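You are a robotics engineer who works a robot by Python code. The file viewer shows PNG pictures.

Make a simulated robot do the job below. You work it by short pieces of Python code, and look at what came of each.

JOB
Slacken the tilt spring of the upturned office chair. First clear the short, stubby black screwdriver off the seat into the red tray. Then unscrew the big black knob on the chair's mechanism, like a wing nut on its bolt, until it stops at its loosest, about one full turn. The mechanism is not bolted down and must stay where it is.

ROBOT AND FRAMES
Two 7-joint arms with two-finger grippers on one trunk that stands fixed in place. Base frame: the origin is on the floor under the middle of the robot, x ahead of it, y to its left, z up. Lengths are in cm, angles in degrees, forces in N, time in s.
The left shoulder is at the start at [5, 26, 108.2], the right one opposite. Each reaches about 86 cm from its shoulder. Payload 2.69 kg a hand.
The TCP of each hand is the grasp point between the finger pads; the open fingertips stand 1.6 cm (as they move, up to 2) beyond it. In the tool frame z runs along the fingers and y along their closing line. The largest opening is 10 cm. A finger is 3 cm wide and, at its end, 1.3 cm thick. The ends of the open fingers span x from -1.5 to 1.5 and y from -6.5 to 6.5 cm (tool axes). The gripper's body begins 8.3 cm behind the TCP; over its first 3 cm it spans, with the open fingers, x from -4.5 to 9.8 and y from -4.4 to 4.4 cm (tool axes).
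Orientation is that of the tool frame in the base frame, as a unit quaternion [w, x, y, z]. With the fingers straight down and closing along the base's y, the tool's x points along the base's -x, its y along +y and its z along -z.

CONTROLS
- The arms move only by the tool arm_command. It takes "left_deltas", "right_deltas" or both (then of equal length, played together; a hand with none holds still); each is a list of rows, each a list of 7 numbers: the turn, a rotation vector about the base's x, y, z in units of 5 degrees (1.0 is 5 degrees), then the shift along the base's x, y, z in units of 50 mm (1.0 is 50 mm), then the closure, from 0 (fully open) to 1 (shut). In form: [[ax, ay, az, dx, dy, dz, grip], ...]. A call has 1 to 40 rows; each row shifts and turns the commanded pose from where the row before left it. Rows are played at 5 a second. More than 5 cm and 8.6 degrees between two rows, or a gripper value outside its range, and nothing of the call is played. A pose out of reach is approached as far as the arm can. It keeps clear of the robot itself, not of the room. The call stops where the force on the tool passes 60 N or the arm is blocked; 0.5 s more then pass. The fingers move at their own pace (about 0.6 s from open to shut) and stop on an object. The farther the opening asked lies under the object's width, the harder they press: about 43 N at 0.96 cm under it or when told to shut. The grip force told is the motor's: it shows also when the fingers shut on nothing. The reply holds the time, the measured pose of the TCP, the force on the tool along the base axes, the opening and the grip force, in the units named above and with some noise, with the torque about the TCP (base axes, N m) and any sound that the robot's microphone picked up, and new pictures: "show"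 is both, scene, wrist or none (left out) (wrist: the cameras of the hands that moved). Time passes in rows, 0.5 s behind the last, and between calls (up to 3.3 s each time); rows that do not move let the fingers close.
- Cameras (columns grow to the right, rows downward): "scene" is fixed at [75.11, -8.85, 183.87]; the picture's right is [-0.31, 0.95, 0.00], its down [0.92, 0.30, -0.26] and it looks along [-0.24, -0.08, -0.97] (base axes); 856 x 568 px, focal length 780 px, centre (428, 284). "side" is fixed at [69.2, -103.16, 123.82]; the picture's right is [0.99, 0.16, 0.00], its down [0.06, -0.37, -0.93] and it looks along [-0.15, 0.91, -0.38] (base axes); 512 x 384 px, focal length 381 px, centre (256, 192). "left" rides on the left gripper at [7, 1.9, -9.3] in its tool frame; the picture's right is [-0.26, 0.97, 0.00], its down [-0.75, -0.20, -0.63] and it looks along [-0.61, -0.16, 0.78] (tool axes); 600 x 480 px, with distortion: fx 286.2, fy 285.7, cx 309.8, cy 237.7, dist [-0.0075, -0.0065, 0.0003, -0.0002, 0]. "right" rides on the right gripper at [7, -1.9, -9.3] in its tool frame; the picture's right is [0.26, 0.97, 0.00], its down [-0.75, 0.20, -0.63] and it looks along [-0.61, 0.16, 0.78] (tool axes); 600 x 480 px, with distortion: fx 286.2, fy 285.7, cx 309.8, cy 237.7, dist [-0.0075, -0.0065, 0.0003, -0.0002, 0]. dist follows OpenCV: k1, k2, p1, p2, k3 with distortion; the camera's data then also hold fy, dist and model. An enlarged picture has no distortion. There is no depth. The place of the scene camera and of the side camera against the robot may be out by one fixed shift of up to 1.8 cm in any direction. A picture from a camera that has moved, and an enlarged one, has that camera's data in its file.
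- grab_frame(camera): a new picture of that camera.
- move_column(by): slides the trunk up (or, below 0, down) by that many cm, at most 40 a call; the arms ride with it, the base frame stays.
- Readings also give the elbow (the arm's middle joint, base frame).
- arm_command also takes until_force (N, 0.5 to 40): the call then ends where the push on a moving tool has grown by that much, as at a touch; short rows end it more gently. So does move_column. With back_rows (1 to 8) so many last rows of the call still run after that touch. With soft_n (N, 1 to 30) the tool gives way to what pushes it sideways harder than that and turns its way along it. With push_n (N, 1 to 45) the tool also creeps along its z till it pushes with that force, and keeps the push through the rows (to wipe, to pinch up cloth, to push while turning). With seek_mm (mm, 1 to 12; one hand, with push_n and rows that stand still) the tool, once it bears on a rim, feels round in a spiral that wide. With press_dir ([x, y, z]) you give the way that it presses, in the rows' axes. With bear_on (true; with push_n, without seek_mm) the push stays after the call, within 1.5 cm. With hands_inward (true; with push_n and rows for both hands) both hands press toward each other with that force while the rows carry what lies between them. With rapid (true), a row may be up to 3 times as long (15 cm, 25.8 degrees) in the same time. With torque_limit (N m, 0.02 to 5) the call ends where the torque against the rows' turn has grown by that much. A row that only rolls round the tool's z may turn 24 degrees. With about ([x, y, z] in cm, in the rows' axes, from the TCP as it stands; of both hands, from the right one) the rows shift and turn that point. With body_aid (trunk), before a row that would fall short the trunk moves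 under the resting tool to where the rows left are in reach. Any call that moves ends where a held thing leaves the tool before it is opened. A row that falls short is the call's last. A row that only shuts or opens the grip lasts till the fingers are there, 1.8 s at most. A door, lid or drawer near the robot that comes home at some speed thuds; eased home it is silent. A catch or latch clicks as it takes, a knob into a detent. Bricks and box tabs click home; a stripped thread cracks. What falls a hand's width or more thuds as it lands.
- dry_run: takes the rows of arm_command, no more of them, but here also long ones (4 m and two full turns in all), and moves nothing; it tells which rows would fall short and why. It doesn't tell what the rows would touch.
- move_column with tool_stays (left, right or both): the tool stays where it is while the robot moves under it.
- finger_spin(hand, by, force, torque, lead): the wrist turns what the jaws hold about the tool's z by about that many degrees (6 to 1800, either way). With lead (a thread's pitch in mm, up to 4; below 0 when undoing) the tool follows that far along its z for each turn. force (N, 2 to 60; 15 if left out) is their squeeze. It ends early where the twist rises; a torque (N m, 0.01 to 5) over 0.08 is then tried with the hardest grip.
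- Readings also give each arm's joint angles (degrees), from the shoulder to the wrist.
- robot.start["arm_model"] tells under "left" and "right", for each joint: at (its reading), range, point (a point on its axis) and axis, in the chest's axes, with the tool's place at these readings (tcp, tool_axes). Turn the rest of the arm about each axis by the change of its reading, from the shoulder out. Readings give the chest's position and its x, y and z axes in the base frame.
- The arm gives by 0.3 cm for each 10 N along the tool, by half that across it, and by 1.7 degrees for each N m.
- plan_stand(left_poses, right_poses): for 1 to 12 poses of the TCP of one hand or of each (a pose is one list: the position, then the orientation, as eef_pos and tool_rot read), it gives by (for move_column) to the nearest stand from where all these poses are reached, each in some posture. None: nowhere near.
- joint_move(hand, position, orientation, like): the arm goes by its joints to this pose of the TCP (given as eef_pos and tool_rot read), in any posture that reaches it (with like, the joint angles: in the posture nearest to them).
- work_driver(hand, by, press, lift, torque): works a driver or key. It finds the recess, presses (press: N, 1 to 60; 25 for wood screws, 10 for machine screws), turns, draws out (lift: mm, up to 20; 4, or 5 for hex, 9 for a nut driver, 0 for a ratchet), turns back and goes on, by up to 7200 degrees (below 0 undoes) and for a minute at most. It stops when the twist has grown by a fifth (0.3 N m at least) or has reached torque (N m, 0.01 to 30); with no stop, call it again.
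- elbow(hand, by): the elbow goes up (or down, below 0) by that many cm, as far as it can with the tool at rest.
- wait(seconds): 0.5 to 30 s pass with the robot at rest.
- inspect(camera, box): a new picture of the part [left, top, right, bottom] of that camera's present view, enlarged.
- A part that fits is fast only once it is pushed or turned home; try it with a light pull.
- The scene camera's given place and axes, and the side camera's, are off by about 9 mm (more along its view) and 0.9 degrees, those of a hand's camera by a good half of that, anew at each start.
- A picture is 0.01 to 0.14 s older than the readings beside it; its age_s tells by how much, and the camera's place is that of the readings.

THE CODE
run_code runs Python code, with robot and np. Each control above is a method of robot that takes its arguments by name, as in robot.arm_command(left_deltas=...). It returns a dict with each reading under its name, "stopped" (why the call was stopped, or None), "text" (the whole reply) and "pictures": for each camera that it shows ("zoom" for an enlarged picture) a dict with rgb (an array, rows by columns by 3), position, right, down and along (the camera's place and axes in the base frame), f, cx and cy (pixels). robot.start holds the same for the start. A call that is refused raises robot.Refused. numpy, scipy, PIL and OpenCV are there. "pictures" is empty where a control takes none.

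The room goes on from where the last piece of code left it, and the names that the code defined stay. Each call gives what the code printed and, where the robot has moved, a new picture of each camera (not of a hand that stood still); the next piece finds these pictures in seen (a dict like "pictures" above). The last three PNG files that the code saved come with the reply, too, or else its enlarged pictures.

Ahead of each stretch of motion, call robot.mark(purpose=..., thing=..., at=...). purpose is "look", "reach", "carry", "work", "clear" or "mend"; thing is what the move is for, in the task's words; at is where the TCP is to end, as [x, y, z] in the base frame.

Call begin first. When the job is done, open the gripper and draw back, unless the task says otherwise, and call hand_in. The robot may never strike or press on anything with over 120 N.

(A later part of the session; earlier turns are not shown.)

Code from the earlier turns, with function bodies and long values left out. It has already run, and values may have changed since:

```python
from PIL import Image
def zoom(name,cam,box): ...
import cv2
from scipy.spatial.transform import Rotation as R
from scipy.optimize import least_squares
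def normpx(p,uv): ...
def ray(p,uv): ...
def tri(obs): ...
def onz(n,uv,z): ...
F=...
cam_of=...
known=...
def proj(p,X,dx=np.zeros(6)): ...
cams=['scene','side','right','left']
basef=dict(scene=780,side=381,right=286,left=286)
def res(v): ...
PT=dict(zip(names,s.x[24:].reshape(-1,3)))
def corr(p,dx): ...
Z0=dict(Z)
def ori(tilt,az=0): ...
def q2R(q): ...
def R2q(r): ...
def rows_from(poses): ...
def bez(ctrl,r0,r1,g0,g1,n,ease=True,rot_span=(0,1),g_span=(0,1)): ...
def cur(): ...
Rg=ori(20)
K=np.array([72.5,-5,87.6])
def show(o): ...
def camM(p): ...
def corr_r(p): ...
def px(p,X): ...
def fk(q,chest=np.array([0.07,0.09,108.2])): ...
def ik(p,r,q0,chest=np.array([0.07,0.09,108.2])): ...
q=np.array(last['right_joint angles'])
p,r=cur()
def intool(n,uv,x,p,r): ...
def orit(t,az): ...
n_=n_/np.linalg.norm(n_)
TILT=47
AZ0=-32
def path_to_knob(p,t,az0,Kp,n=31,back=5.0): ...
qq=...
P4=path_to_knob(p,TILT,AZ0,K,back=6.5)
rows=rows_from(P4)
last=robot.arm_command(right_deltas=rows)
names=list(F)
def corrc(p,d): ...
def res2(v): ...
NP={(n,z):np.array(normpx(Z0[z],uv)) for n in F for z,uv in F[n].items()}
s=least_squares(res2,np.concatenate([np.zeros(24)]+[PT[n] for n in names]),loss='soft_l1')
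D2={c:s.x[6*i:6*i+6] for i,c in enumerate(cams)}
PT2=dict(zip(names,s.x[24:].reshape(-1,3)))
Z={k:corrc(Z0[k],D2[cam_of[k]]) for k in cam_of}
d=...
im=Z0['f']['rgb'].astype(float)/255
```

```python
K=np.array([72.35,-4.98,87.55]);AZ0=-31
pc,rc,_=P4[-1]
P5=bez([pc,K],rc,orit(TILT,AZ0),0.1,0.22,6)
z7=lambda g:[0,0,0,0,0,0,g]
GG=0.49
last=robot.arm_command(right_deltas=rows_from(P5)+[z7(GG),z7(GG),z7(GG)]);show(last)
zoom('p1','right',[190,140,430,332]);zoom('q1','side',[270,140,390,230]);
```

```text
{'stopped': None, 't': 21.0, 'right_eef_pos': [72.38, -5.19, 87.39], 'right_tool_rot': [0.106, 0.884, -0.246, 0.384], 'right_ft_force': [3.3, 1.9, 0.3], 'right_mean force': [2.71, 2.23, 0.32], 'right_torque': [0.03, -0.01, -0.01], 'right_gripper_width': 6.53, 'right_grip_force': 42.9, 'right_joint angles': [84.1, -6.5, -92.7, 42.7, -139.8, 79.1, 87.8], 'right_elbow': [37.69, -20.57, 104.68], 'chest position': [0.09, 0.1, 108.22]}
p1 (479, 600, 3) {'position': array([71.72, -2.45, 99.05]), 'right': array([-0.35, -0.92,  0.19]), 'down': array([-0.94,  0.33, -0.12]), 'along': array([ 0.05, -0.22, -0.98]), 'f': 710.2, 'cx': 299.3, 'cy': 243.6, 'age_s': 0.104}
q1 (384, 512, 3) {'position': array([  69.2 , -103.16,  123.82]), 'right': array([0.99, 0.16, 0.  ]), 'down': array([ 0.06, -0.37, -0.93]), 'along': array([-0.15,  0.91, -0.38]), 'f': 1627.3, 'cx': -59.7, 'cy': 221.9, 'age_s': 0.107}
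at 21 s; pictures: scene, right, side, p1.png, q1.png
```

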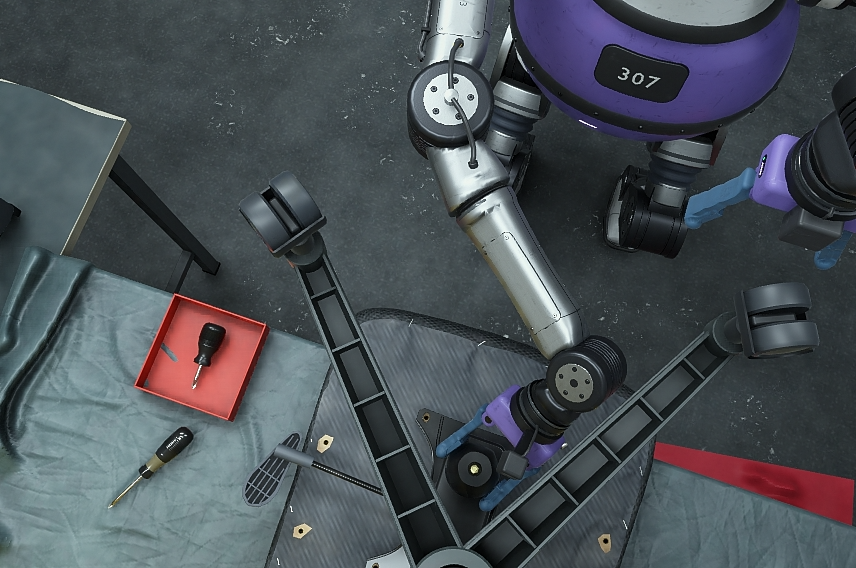

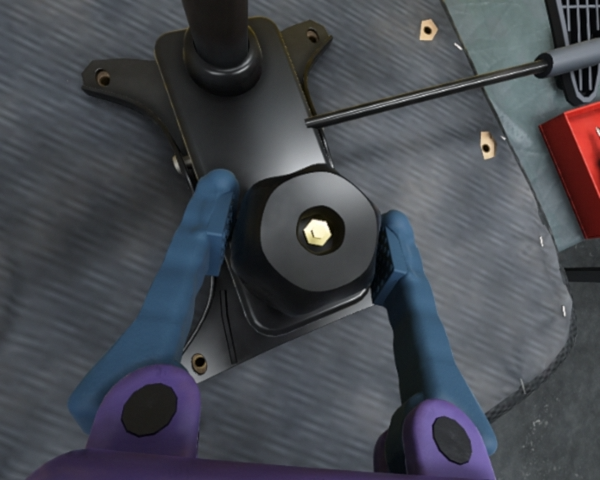

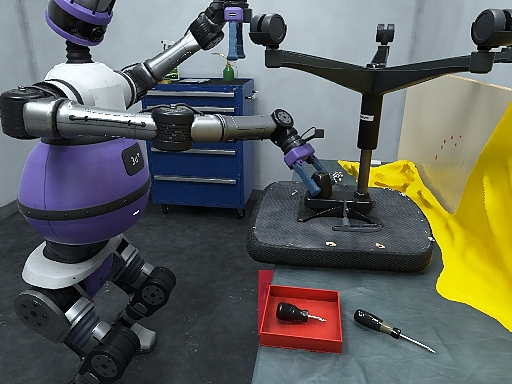

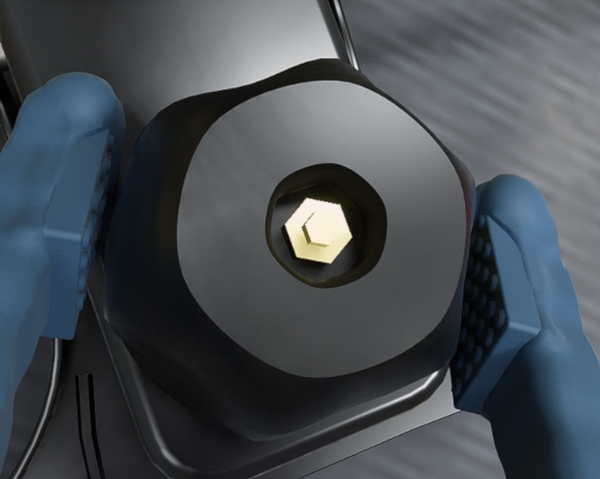

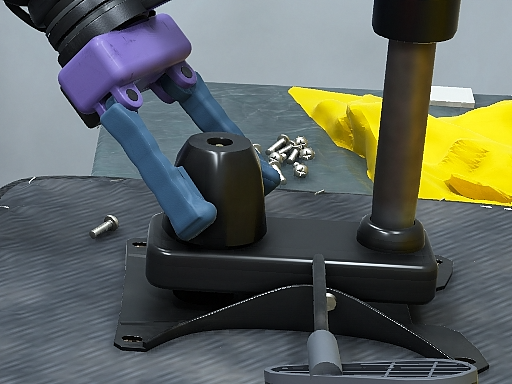

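```python
def azof(o):
    z=q2R(o['right_tool_rot']).apply([0,0,1]);y=q2R(o['right_tool_rot']).apply([0,1,0])
    return float((np.degrees(np.arctan2(y[1],y[0]))+90+180)%360-180)
def turn_rows(total,step,g,shift=(0,0,0),ease=True):
    n=int(np.ceil(abs(total)/step))+(1 if ease else 0);w=np.ones(n)
    if ease: w[0]=w[-1]=.5
    w/=w.sum()
    return [[0,0,float(total*x/5)]+[float(s*x/5) for s in shift]+[g] for x in w]
a_start=azof(last);print(a_start)
robot.mark(purpose='work',thing='big black knob, unscrew',at=[float(x) for x in K])
try:
    last=robot.arm_command(right_deltas=turn_rows(36,4,GG),torque_limit=0.9,until_force=14)
except robot.Refused as e:
    print('refused',e)
    last=robot.arm_command(right_deltas=turn_rows(36,4,GG),torque_limit=0.9)
print(last['text'],azof(last))
zoom('p2','right',[190,140,430,332]);zoom('q2','side',[270,140,390,230]);
```

```text
-31.063916872519485
t: 23.4
left_eef_pos: [46.54, 10.93, 120.08]
left_tool_rot: [0.0, -0.001, 1.0, -0.001]
left_ft_force: [-0.1, 0.0, 0.0]
left_torque: [0.01, 0.02, -0.01]
left_gripper_width: 9.99
left_grip_force: 0.0
left_joint angles: [124.2, 19.7, -83.6, 73.0, -62.2, 114.9, -118.5]
left_elbow: [31.3, 35.12, 126.32]
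right_eef_pos: [72.39, -5.15, 87.4]
right_tool_rot: [-0.016, 0.916, 0.036, 0.398]
right_ft_force: [2.7, 3.7, 0.4]
right_torque: [-0.07, -0.03, -0.24]
right_gripper_width: 6.53
right_grip_force: 42.7
right_joint angles: [84.0, 12.4, -92.3, 66.9, -135.6, 57.7, 64.6]
right_elbow: [37.65, -31.15, 104.84]
right joints allow a turn about the tool's z of: [130.0, -260.0]
trunk travel left (down, up): [-14.0, 18.2]
chest position: [0.11, 0.12, 108.22]
chest axes: [[1.0, 0.0001, -0.0005], [-0.0001, 1.0, -0.0003], [0.0005, 0.0003, 1.0]] 4.517629574547499
p2 (479, 600, 3) {'position': array([70.29, -3.35, 98.98]), 'right': array([ 0.25, -0.95,  0.19]), 'down': array([-0.95, -0.28, -0.12]), 'along': array([ 0.17, -0.15, -0.97]), 'f': 710.2, 'cx': 299.3, 'cy': 243.6, 'age_s': 0.122}
q2 (384, 512, 3) {'position': array([  69.2 , -103.16,  123.82]), 'right': array([0.99, 0.16, 0.  ]), 'down': array([ 0.06, -0.37, -0.93]), 'along': array([-0.15,  0.91, -0.38]), 'f': 1627.3, 'cx': -59.7, 'cy': 221.9, 'age_s': 0.126}
at 23 s; pictures: scene, right, side, p2.png, q2.png
```

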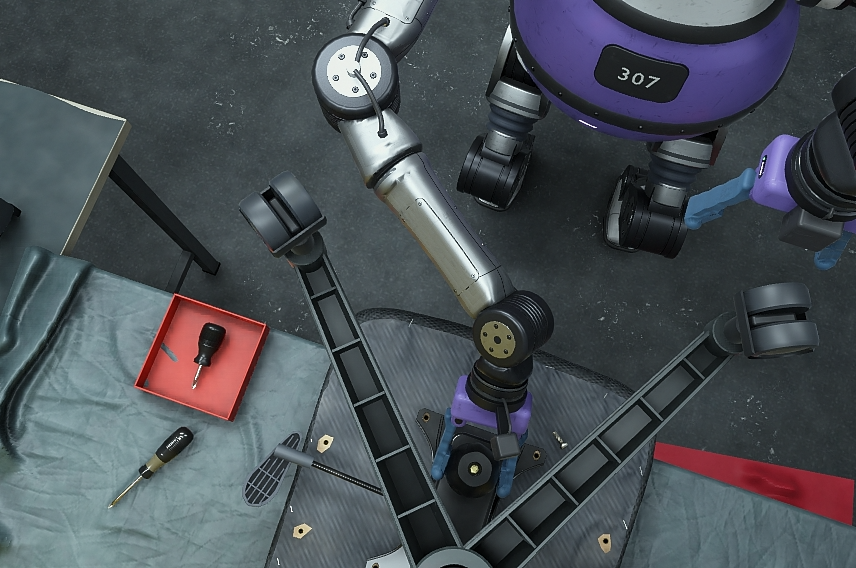

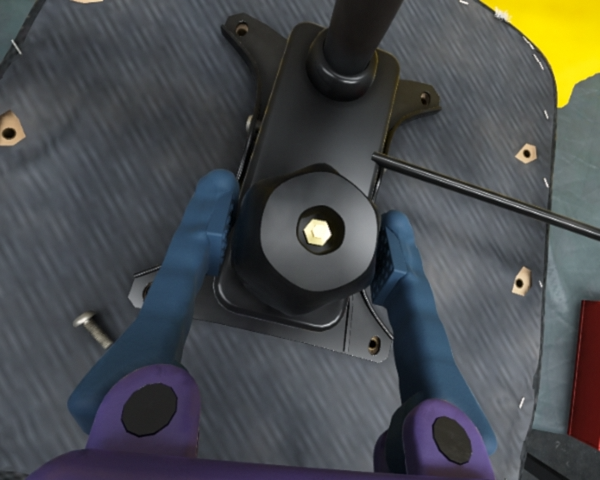

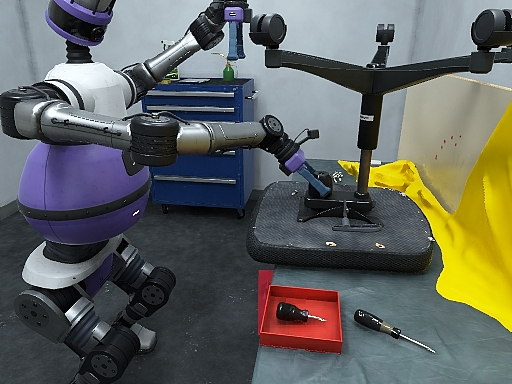

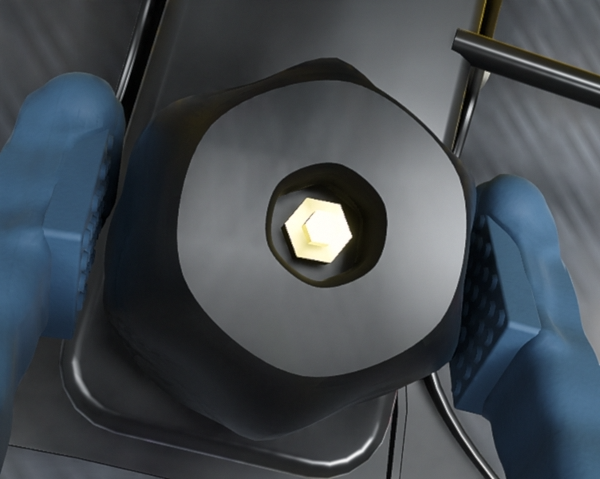

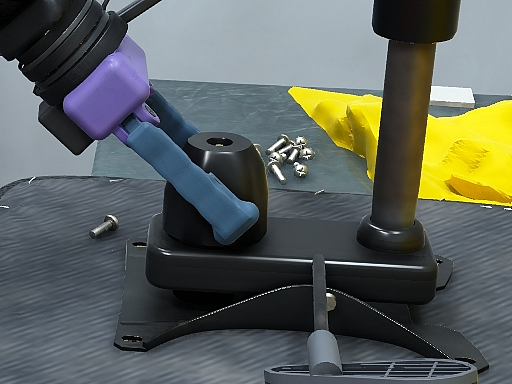

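```python
rows=turn_rows(63,5,GG,shift=(0.04,0.06,0.02))
d=robot.dry_run(right_deltas=rows);print(d['text']);assert 'every row' in d['text']
last=robot.arm_command(right_deltas=rows,torque_limit=0.4,until_force=14)
show(last);turned=azof(last)-a_start;print(azof(last),turned)
zoom('p3','right',[190,140,430,332]);zoom('q3','side',[270,140,390,230]);
```

```text
every row is in reach
{'stopped': None, 't': 26.5, 'right_eef_pos': [72.51, -4.88, 87.5], 'right_tool_rot': [-0.224, 0.761, 0.51, 0.332], 'right_ft_force': [0.5, 3.6, 0.4], 'right_torque': [0.02, 0.05, -0.19], 'right_gripper_width': 6.53, 'right_grip_force': 43.4, 'right_joint angles': [78.1, 12.2, -73.3, 39.7, -72.4, 56.9, -52.9], 'right_elbow': [37.33, -31.26, 102.27], 'chest position': [0.08, 0.13, 108.25]}
67.71501314163154 98.77893001415103
p3 (479, 600, 3) {'position': array([69.87, -6.13, 98.99]), 'right': array([ 0.96, -0.21,  0.19]), 'down': array([-0.18, -0.97, -0.12]), 'along': array([ 0.21,  0.08, -0.97]), 'f': 710.2, 'cx': 299.3, 'cy': 243.6, 'age_s': 0.108}
q3 (384, 512, 3) {'position': array([  69.2 , -103.16,  123.82]), 'right': array([0.99, 0.16, 0.  ]), 'down': array([ 0.06, -0.37, -0.93]), 'along': array([-0.15,  0.91, -0.38]), 'f': 1627.3, 'cx': -59.7, 'cy': 221.9, 'age_s': 0.111}
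at 27 s; pictures: scene, right, side, p3.png, q3.png
```

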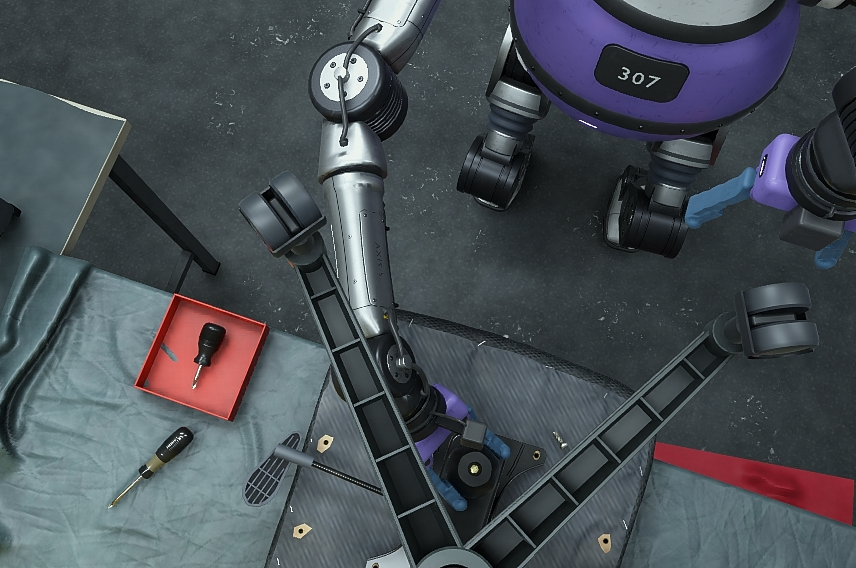

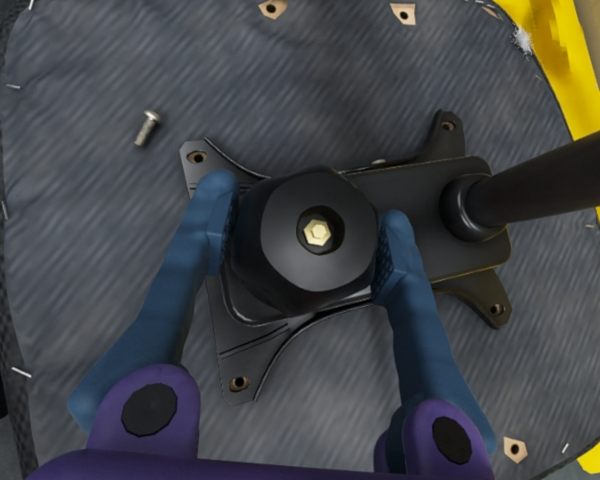

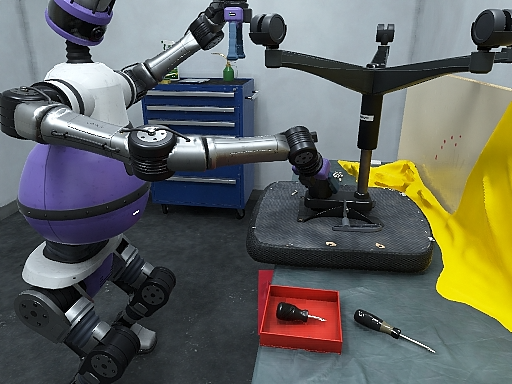

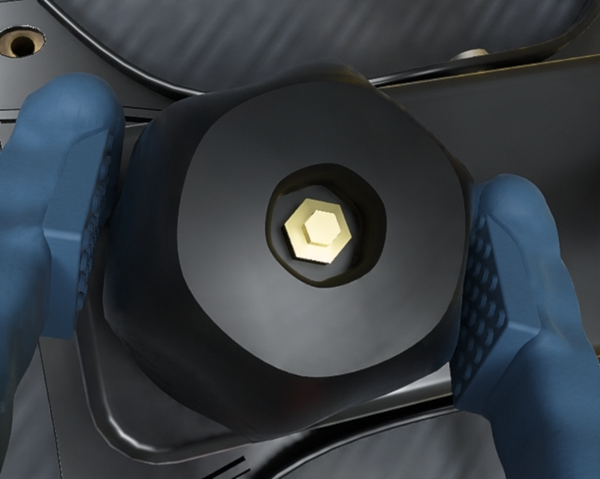

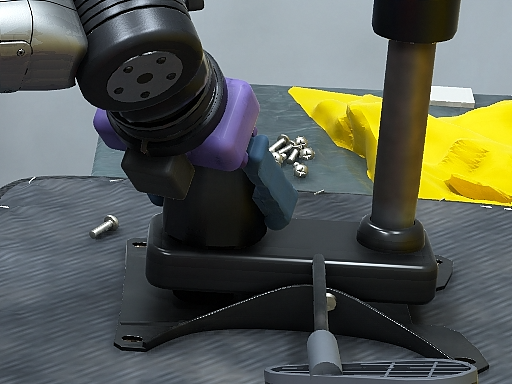

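```python
GO=0.18;GG=0.54
def regrip(back,shift=(0,0,0)):
    global last
    robot.mark(purpose='reach',thing='big black knob, new grip for the next stroke',at=[float(x) for x in K])
    rows=[z7(GO)]+turn_rows(-back,8.3,GO,shift=shift)+[z7(GO),z7(GG),z7(GG)]
    d=robot.dry_run(right_deltas=rows);assert 'every row' in d['text'],d['text']
    last=robot.arm_command(right_deltas=rows);show(last);print(azof(last))
    assert last['stopped'] is None and last['right_grip_force']>25 and np.linalg.norm(last['right_ft_force'])<10
def stroke(by,step=5,lim=0.55,shift=(0,0.05,0.03)):
    global last,turned
    a=azof(last)
    robot.mark(purpose='work',thing='big black knob, unscrew',at=[float(x) for x in K])
    rows=turn_rows(by,step,GG,shift=shift)
    d=robot.dry_run(right_deltas=rows);assert 'every row' in d['text'],d['text']
    last=robot.arm_command(right_deltas=rows,torque_limit=lim,until_force=14);show(last)
    turned+=azof(last)-a;print('az',azof(last),'turned',turned)
regrip(99)
zoom('p4','right',[190,140,430,332])
stroke(99)
zoom('p5','right',[190,140,430,332]);zoom('q5','side',[270,140,390,230]);
```

```text
{'stopped': None, 't': 31.2, 'right_eef_pos': [72.42, -5.02, 87.48], 'right_tool_rot': [0.104, 0.884, -0.248, 0.383], 'right_ft_force': [0.3, 2.7, 0.1], 'right_mean force': [0.22, 0.78, 0.13], 'right_torque': [0.01, 0.01, 0.0], 'right_gripper_width': 6.53, 'right_grip_force': 43.2, 'right_joint angles': [84.8, -6.3, -94.4, 43.1, -138.0, 78.6, 88.7], 'right_elbow': [37.23, -20.67, 105.3], 'chest position': [0.08, 0.1, 108.24]}
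-31.19127821001581
p4 (479, 600, 3) {'position': array([71.55, -2.48, 98.88]), 'right': array([-0.35, -0.92,  0.18]), 'down': array([-0.94,  0.33, -0.12]), 'along': array([ 0.05, -0.21, -0.98]), 'f': 710.2, 'cx': 299.3, 'cy': 243.6, 'age_s': 0.098}
{'stopped': None, 't': 35.9, 'right_eef_pos': [72.42, -4.99, 87.51], 'right_tool_rot': [-0.224, 0.763, 0.51, 0.329], 'right_ft_force': [-2.3, 2.4, 0.0], 'right_torque': [-0.07, 0.02, -0.17], 'right_gripper_width': 6.53, 'right_grip_force': 42.8, 'right_joint angles': [78.6, 12.1, -74.3, 39.2, -71.3, 57.0, -53.0], 'right_elbow': [37.1, -30.97, 102.19], 'chest position': [0.04, 0.11, 108.22]}
az 67.67370053910489 turned 197.64390876327172
p5 (479, 600, 3) {'position': array([69.92, -6.11, 99.06]), 'right': array([ 0.96, -0.21,  0.18]), 'down': array([-0.19, -0.98, -0.12]), 'along': array([ 0.2 ,  0.08, -0.98]), 'f': 710.2, 'cx': 299.3, 'cy': 243.6, 'age_s': 0.101}
q5 (384, 512, 3) {'position': array([  69.2 , -103.16,  123.82]), 'right': array([0.99, 0.16, 0.  ]), 'down': array([ 0.06, -0.37, -0.93]), 'along': array([-0.15,  0.91, -0.38]), 'f': 1627.3, 'cx': -59.7, 'cy': 221.9, 'age_s': 0.105}
at 36 s; pictures: scene, side, p4.png, p5.png, q5.png
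```

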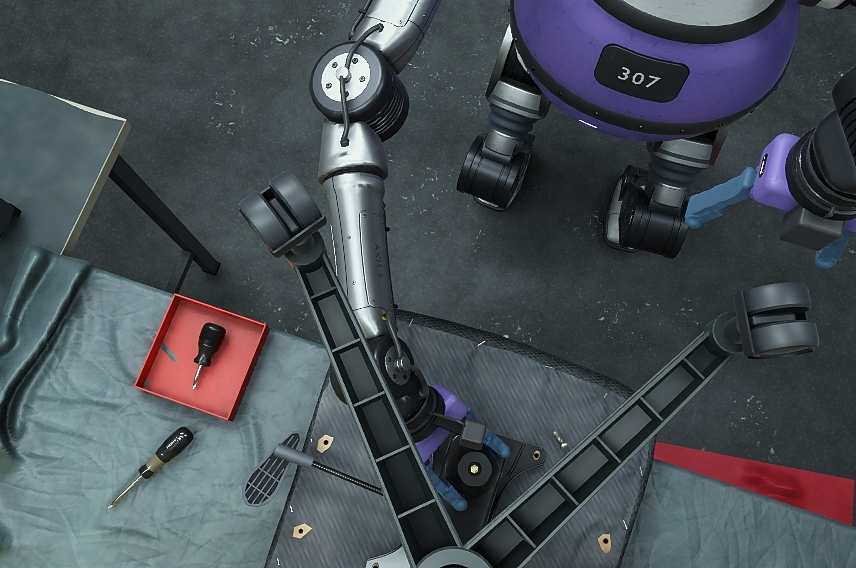

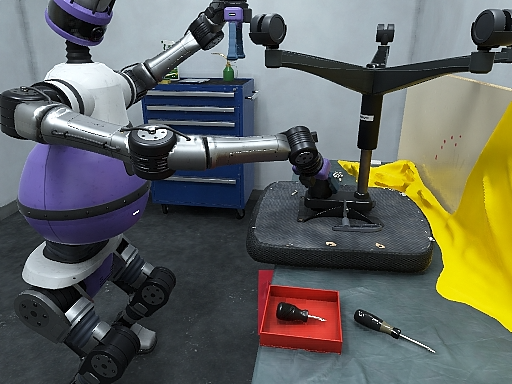

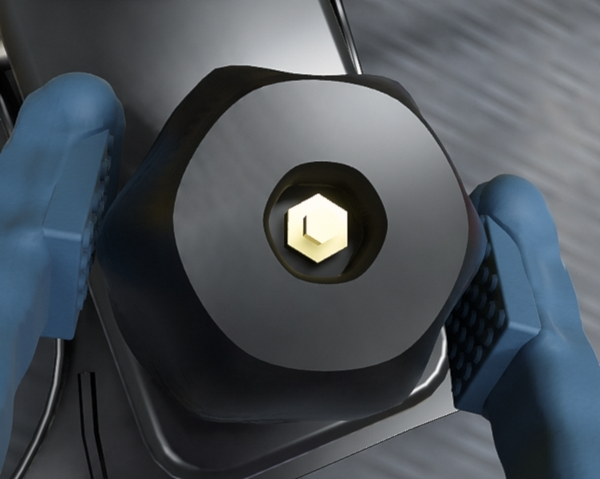

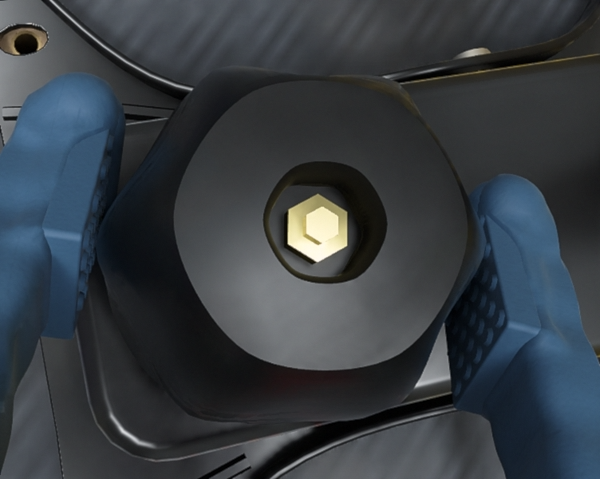

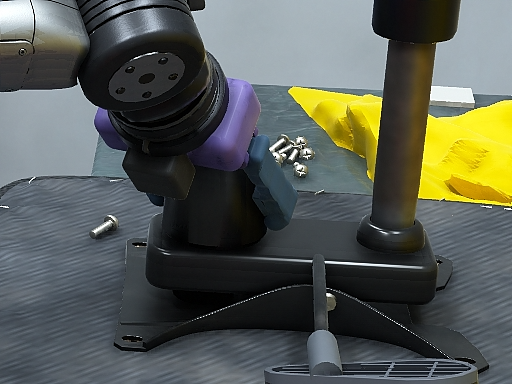

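```python
regrip(99,shift=(0,-0.02,0))
zoom('p6','right',[190,140,430,332])
stroke(99,step=4.5,lim=0.5,shift=(-0.02,0.05,0.03))
zoom('p7','right',[190,140,430,332]);zoom('q7','side',[270,140,390,230]);
```

```text
{'stopped': None, 't': 40.7, 'right_eef_pos': [72.35, -5.03, 87.55], 'right_tool_rot': [0.104, 0.883, -0.248, 0.385], 'right_ft_force': [0.2, 2.7, -0.4], 'right_mean force': [-0.02, 0.64, 0.13], 'right_torque': [0.03, -0.13, -0.02], 'right_gripper_width': 6.48, 'right_grip_force': 42.8, 'right_joint angles': [85.7, -6.5, -97.2, 43.0, -135.4, 77.8, 89.8], 'right_elbow': [37.71, -20.23, 105.66], 'chest position': [0.01, 0.09, 108.41]}
-31.19421107185434
p6 (479, 600, 3) {'position': array([71.56, -2.42, 99.09]), 'right': array([-0.35, -0.92,  0.18]), 'down': array([-0.94,  0.33, -0.12]), 'along': array([ 0.05, -0.21, -0.98]), 'f': 710.2, 'cx': 299.3, 'cy': 243.6, 'age_s': 0.105}
{'stopped': None, 't': 45.7, 'right_eef_pos': [72.4, -4.99, 87.53], 'right_tool_rot': [-0.226, 0.762, 0.508, 0.331], 'right_ft_force': [-0.8, 1.6, 1.5], 'right_torque': [-0.06, -0.03, -0.16], 'right_gripper_width': 6.46, 'right_grip_force': 43.0, 'right_joint angles': [79.1, 12.5, -76.1, 39.5, -69.3, 56.3, -53.2], 'right_elbow': [37.07, -31.33, 102.47], 'chest position': [0.0, -0.02, 108.4]}
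az 67.58407248268779 turned 296.4221923178138
p7 (479, 600, 3) {'position': array([69.97, -6.22, 99.03]), 'right': array([ 0.96, -0.21,  0.18]), 'down': array([-0.19, -0.97, -0.12]), 'along': array([ 0.2 ,  0.08, -0.98]), 'f': 710.2, 'cx': 299.3, 'cy': 243.6, 'age_s': 0.125}
q7 (384, 512, 3) {'position': array([  69.2 , -103.16,  123.82]), 'right': array([0.99, 0.16, 0.  ]), 'down': array([ 0.06, -0.37, -0.93]), 'along': array([-0.15,  0.91, -0.38]), 'f': 1627.3, 'cx': -59.7, 'cy': 221.9, 'age_s': 0.129}
at 46 s; pictures: scene, side, p6.png, p7.png, q7.png
```

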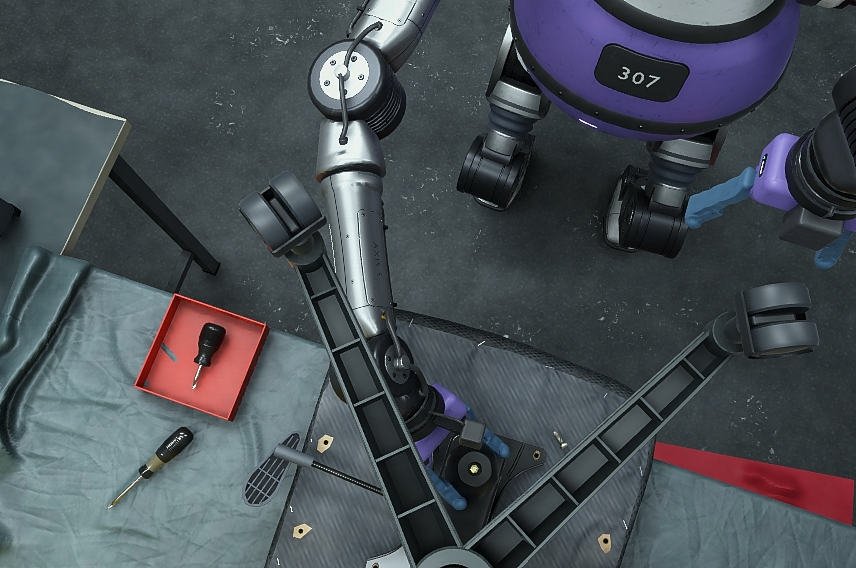

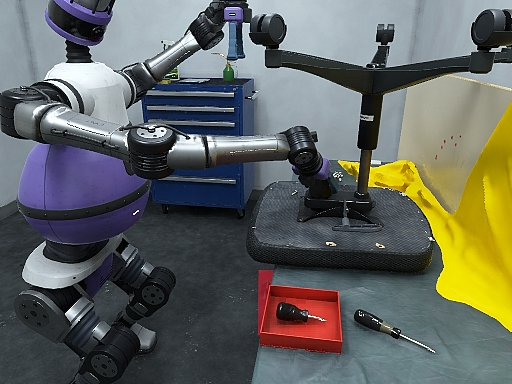

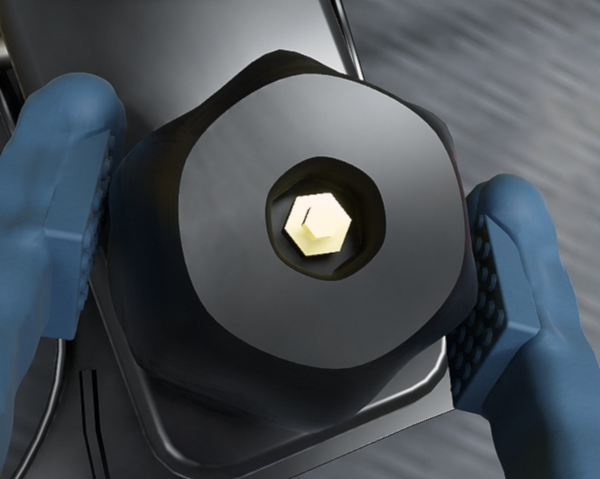

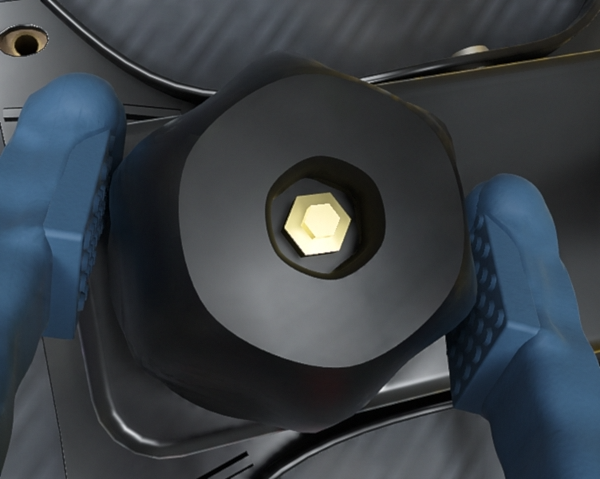

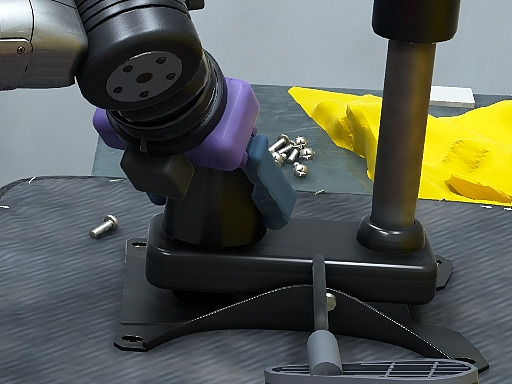

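```python
regrip(99,shift=(0.02,-0.03,0))
zoom('p8','right',[190,140,430,332])
stroke(99,step=2.55,lim=0.4,shift=(-0.02,0.05,0.03))
print(last['text'])
zoom('p9','right',[190,140,430,332]);zoom('q9','side',[270,140,390,230]);
```

```text
{'stopped': None, 't': 50.1, 'right_eef_pos': [72.36, -4.98, 87.55], 'right_tool_rot': [0.104, 0.885, -0.248, 0.381], 'right_ft_force': [0.0, 2.5, 0.4], 'right_mean force': [0.37, 0.94, 0.21], 'right_torque': [0.11, -0.06, 0.01], 'right_gripper_width': 6.48, 'right_grip_force': 42.8, 'right_joint angles': [87.9, -6.8, -101.1, 43.0, -130.8, 76.9, 90.4], 'right_elbow': [37.52, -20.42, 106.34], 'chest position': [0.04, -0.11, 107.85]}
-31.18805024720416
p8 (479, 600, 3) {'position': array([71.49, -2.45, 98.99]), 'right': array([-0.35, -0.92,  0.18]), 'down': array([-0.94,  0.33, -0.12]), 'along': array([ 0.04, -0.21, -0.98]), 'f': 710.2, 'cx': 299.3, 'cy': 243.6, 'age_s': 0.111}
{'stopped': 'stopped in row 28 (right hand): the torque grew by the amount asked; the commanded pose is now the measured one', 't': 56.0, 'right_eef_pos': [72.42, -4.95, 87.59], 'right_tool_rot': [-0.112, 0.882, 0.252, 0.382], 'right_ft_force': [-0.1, -0.5, 0.5], 'right_torque': [0.04, -0.03, -0.03], 'right_gripper_width': 6.48, 'right_grip_force': 42.6, 'right_joint angles': [87.6, 19.0, -98.7, 66.1, -106.9, 35.9, 26.1], 'right_elbow': [36.73, -34.78, 106.79], 'chest position': [0.08, -0.02, 108.42]}
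az 32.01612212737356 turned 359.6263646923916
t: 56.0
left_eef_pos: [46.48, 10.92, 120.1]
left_tool_rot: [0.0, -0.001, 1.0, 0.0]
left_ft_force: [0.7, 0.1, -1.1]
left_torque: [-0.01, -0.04, 0.03]
left_gripper_width: 9.99
left_grip_force: 0.0
left_joint angles: [123.9, 19.9, -83.6, 73.4, -62.3, 114.8, -118.3]
left_elbow: [31.27, 35.4, 126.46]
right_eef_pos: [72.42, -4.95, 87.59]
right_tool_rot: [-0.112, 0.882, 0.252, 0.382]
right_ft_force: [-0.1, -0.5, 0.5]
right_torque: [0.04, -0.03, -0.03]
right_gripper_width: 6.48
right_grip_force: 42.6
right_joint angles: [87.6, 19.0, -98.7, 66.1, -106.9, 35.9, 26.1]
right_elbow: [36.73, -34.78, 106.79]
right joints allow a turn about the tool's z of: [180.0, -200.0]
trunk travel left (down, up): [-14.2, 18.0]
chest position: [0.08, -0.02, 108.42]
chest axes: [[1.0, 0.0, 0.0002], [0.0, 1.0, -0.0001], [-0.0002, 0.0001, 1.0]]
stopped in row 28 (right hand): the torque grew by the amount asked; the commanded pose is now the measured one
p9 (479, 600, 3) {'position': array([69.73, -4.59, 98.9 ]), 'right': array([ 0.66, -0.73,  0.18]), 'down': array([-0.72, -0.68, -0.12]), 'along': array([ 0.21, -0.05, -0.98]), 'f': 710.2, 'cx': 299.3, 'cy': 243.6, 'age_s': 0.126}
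q9 (384, 512, 3) {'position': array([  69.2 , -103.16,  123.82]), 'right': array([0.99, 0.16, 0.  ]), 'down': array([ 0.06, -0.37, -0.93]), 'along': array([-0.15,  0.91, -0.38]), 'f': 1627.3, 'cx': -59.7, 'cy': 221.9, 'age_s': 0.096}
at 56 s; pictures: scene, right, side, p8.png, p9.png, q9.png
```

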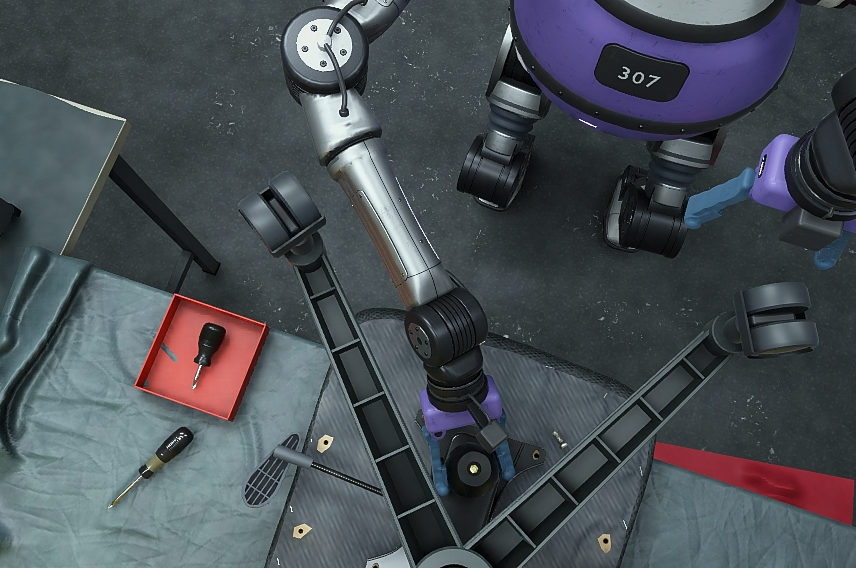

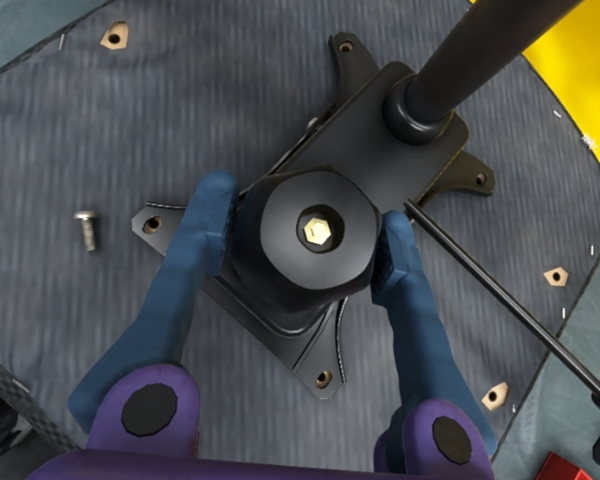

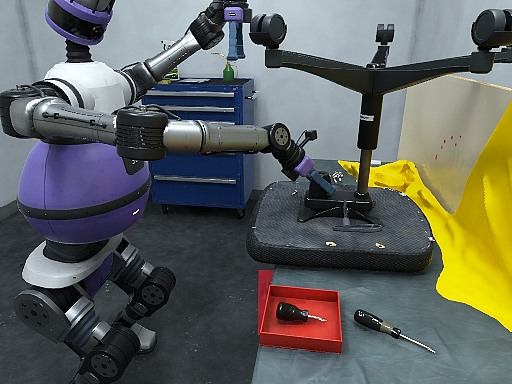

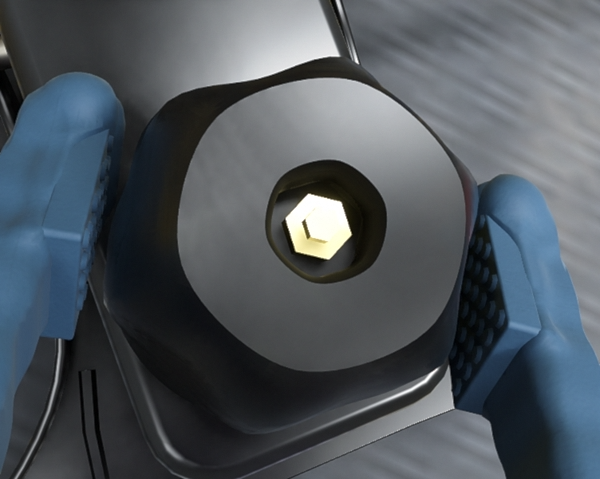

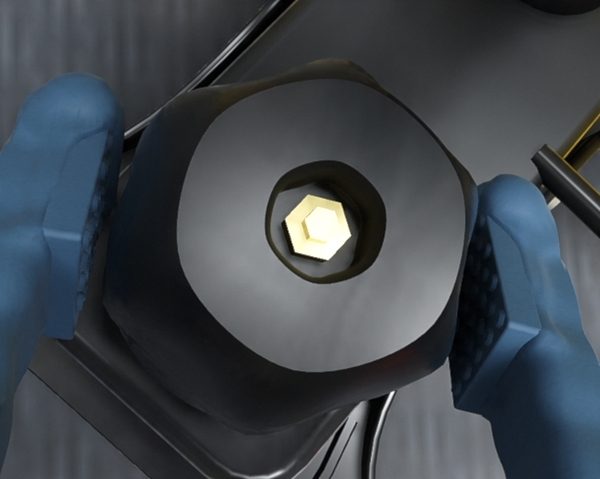

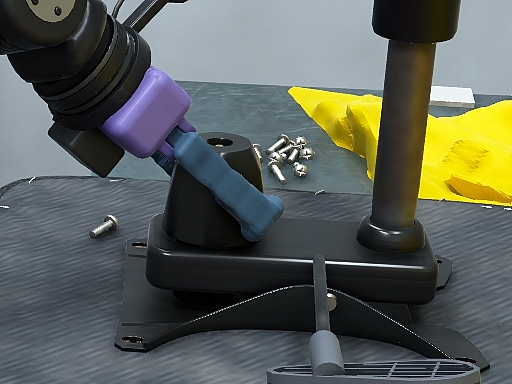

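```python
p,r=cur();zk=r.apply([0,0,1]);h=np.r_[zk[:2],0];h/=np.linalg.norm(h)
E=p-21*h+[0,0,7]
P6=bez([p,p-8*zk,E],r,r,GO,0.0,11,g_span=(0.25,0.8))
rows=[z7(GO)]+rows_from(P6)
d=robot.dry_run(right_deltas=rows);print(d['text'],E);assert 'every row' in d['text']
robot.mark(purpose='clear',thing='big black knob',at=[float(x) for x in E])
last=robot.arm_command(right_deltas=rows);print(last['text'])
zoom('a_end','scene',[340,280,580,520]);zoom('e_end','side',[290,160,370,220]);zoom('i_end','scene',[100,270,330,440]);
def shift(a,b,c,hw):
    A=cv2.cvtColor(a,cv2.COLOR_RGB2GRAY);B=cv2.cvtColor(b,cv2.COLOR_RGB2GRAY);x,y=c
    m=cv2.matchTemplate(B[y-hw-12:y+hw+12,x-hw-12:x+hw+12],A[y-hw:y+hw,x-hw:x+hw],cv2.TM_CCOEFF_NORMED);return np.array(cv2.minMaxLoc(m)[3])-12
print('knob top in side view px',shift(Z0['e']['rgb'],Z['e_end']['rgb'],(201,86),20),'housing',shift(Z0['e']['rgb'],Z['e_end']['rgb'],(115,280),25))
print('plate ears px',shift(Z0['a']['rgb'],Z['a_end']['rgb'],(348,326),30),shift(Z0['a']['rgb'],Z['a_end']['rgb'],(609,415),30))
```

```text
every row is in reach [ 54.67 -16.17  94.59]
t: 59.2
left_eef_pos: [46.48, 10.89, 120.1]
left_tool_rot: [0.0, -0.001, 1.0, 0.0]
left_ft_force: [0.1, -0.9, -0.9]
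left_torque: [-0.01, 0.0, -0.01]
left_gripper_width: 9.99
left_grip_force: 0.0
left_joint angles: [124.0, 19.8, -83.6, 73.3, -62.2, 114.8, -118.4]
left_elbow: [31.31, 35.2, 126.42]
right_eef_pos: [54.68, -16.19, 94.69]
right_tool_rot: [-0.111, 0.883, 0.252, 0.38]
right_ft_force: [-0.1, -0.1, 0.0]
right_torque: [0.0, -0.01, -0.01]
right_gripper_width: 10.01
right_grip_force: 0.1
right_joint angles: [97.2, 54.5, -98.0, 117.9, -117.6, 47.9, 43.9]
right_elbow: [25.65, -51.67, 110.83]
right joints allow a turn about the tool's z of: [140.0, -240.0]
trunk travel left (down, up): [-14.2, 18.0]
chest position: [0.03, -0.02, 108.23]
chest axes: [[1.0, 0.0, 0.0002], [0.0, 1.0, 0.0001], [-0.0002, -0.0001, 1.0]]
a_end (568, 856, 3) {'position': array([ 75.11,  -8.85, 183.87]), 'right': array([-0.31,  0.95,  0.  ]), 'down': array([ 0.92,  0.3 , -0.26]), 'along': array([-0.24, -0.08, -0.97]), 'f': 1846.7, 'cx': 352.3, 'cy': 9.5, 'age_s': 0.097}
e_end (384, 512, 3) {'position': array([  69.2 , -103.16,  123.82]), 'right': array([0.99, 0.16, 0.  ]), 'down': array([ 0.06, -0.37, -0.93]), 'along': array([-0.15,  0.91, -0.38]), 'f': 2441.0, 'cx': -217.6, 'cy': 204.8, 'age_s': 0.115}
i_end (568, 856, 3) {'position': array([ 75.11,  -8.85, 183.87]), 'right': array([-0.31,  0.95,  0.  ]), 'down': array([ 0.92,  0.3 , -0.26]), 'along': array([-0.24, -0.08, -0.97]), 'f': 2607.1, 'cx': 1139.7, 'cy': 46.8, 'age_s': 0.097}
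knob top in side view px [0 1] housing [0 1]
plate ears px [-2  0] [-1 -2]
at 59 s; pictures: scene, right, side, a_end.png, e_end.png, i_end.png
```

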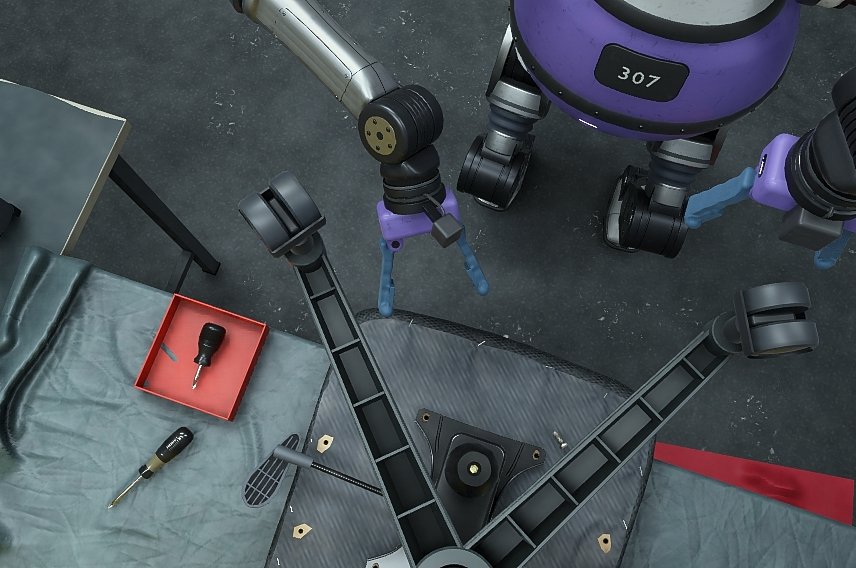

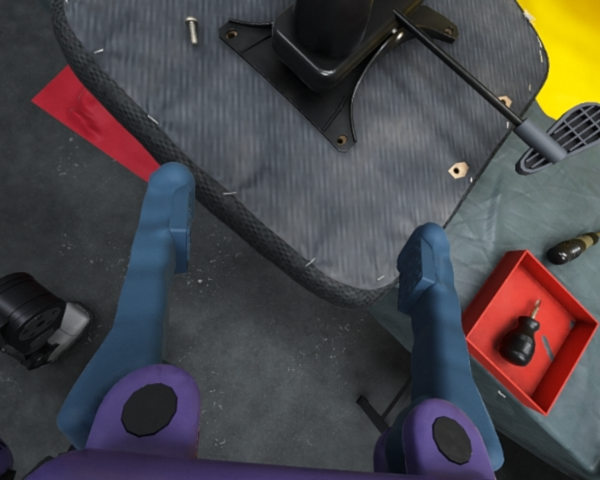

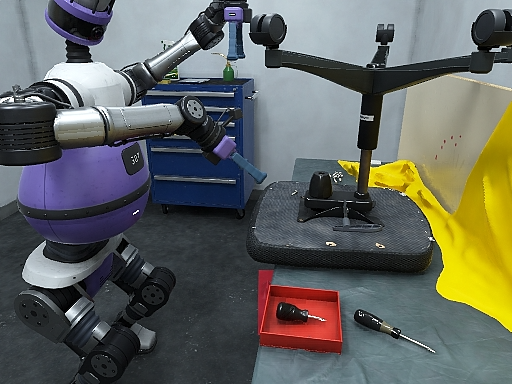

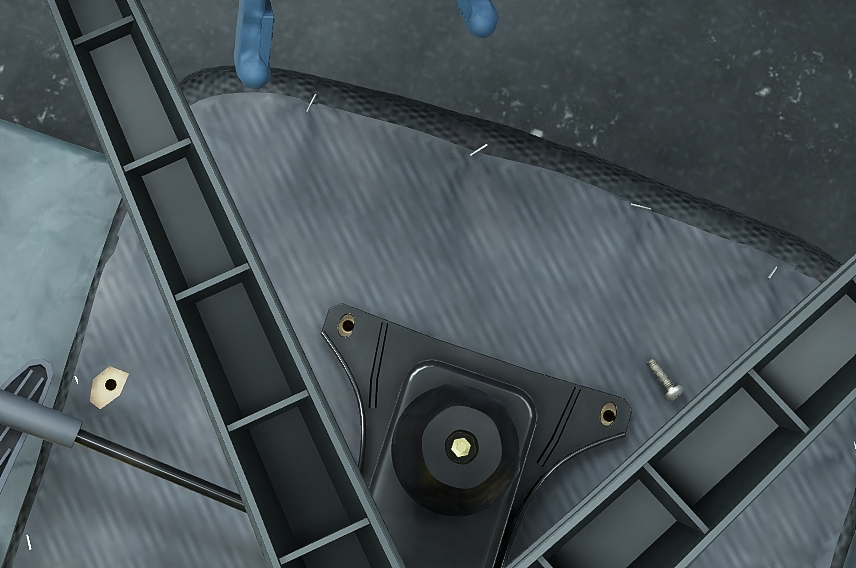

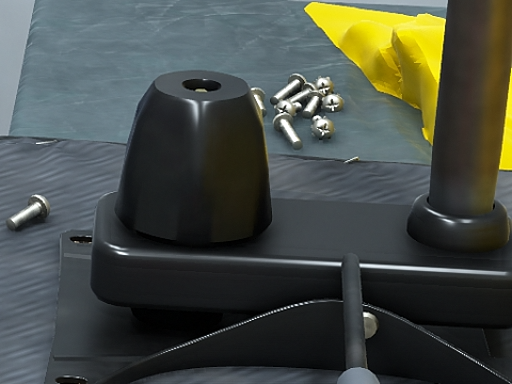

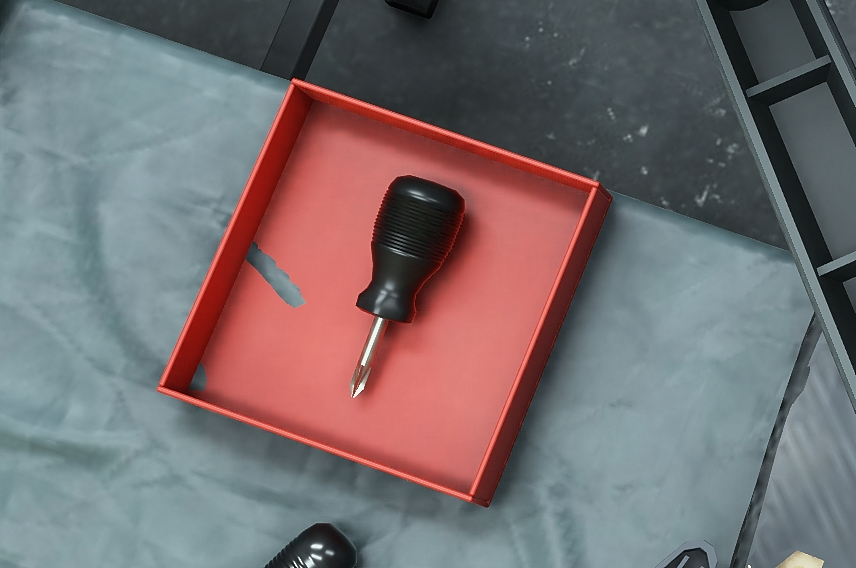

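Request:
hand_in()

```text
Handed in.
```

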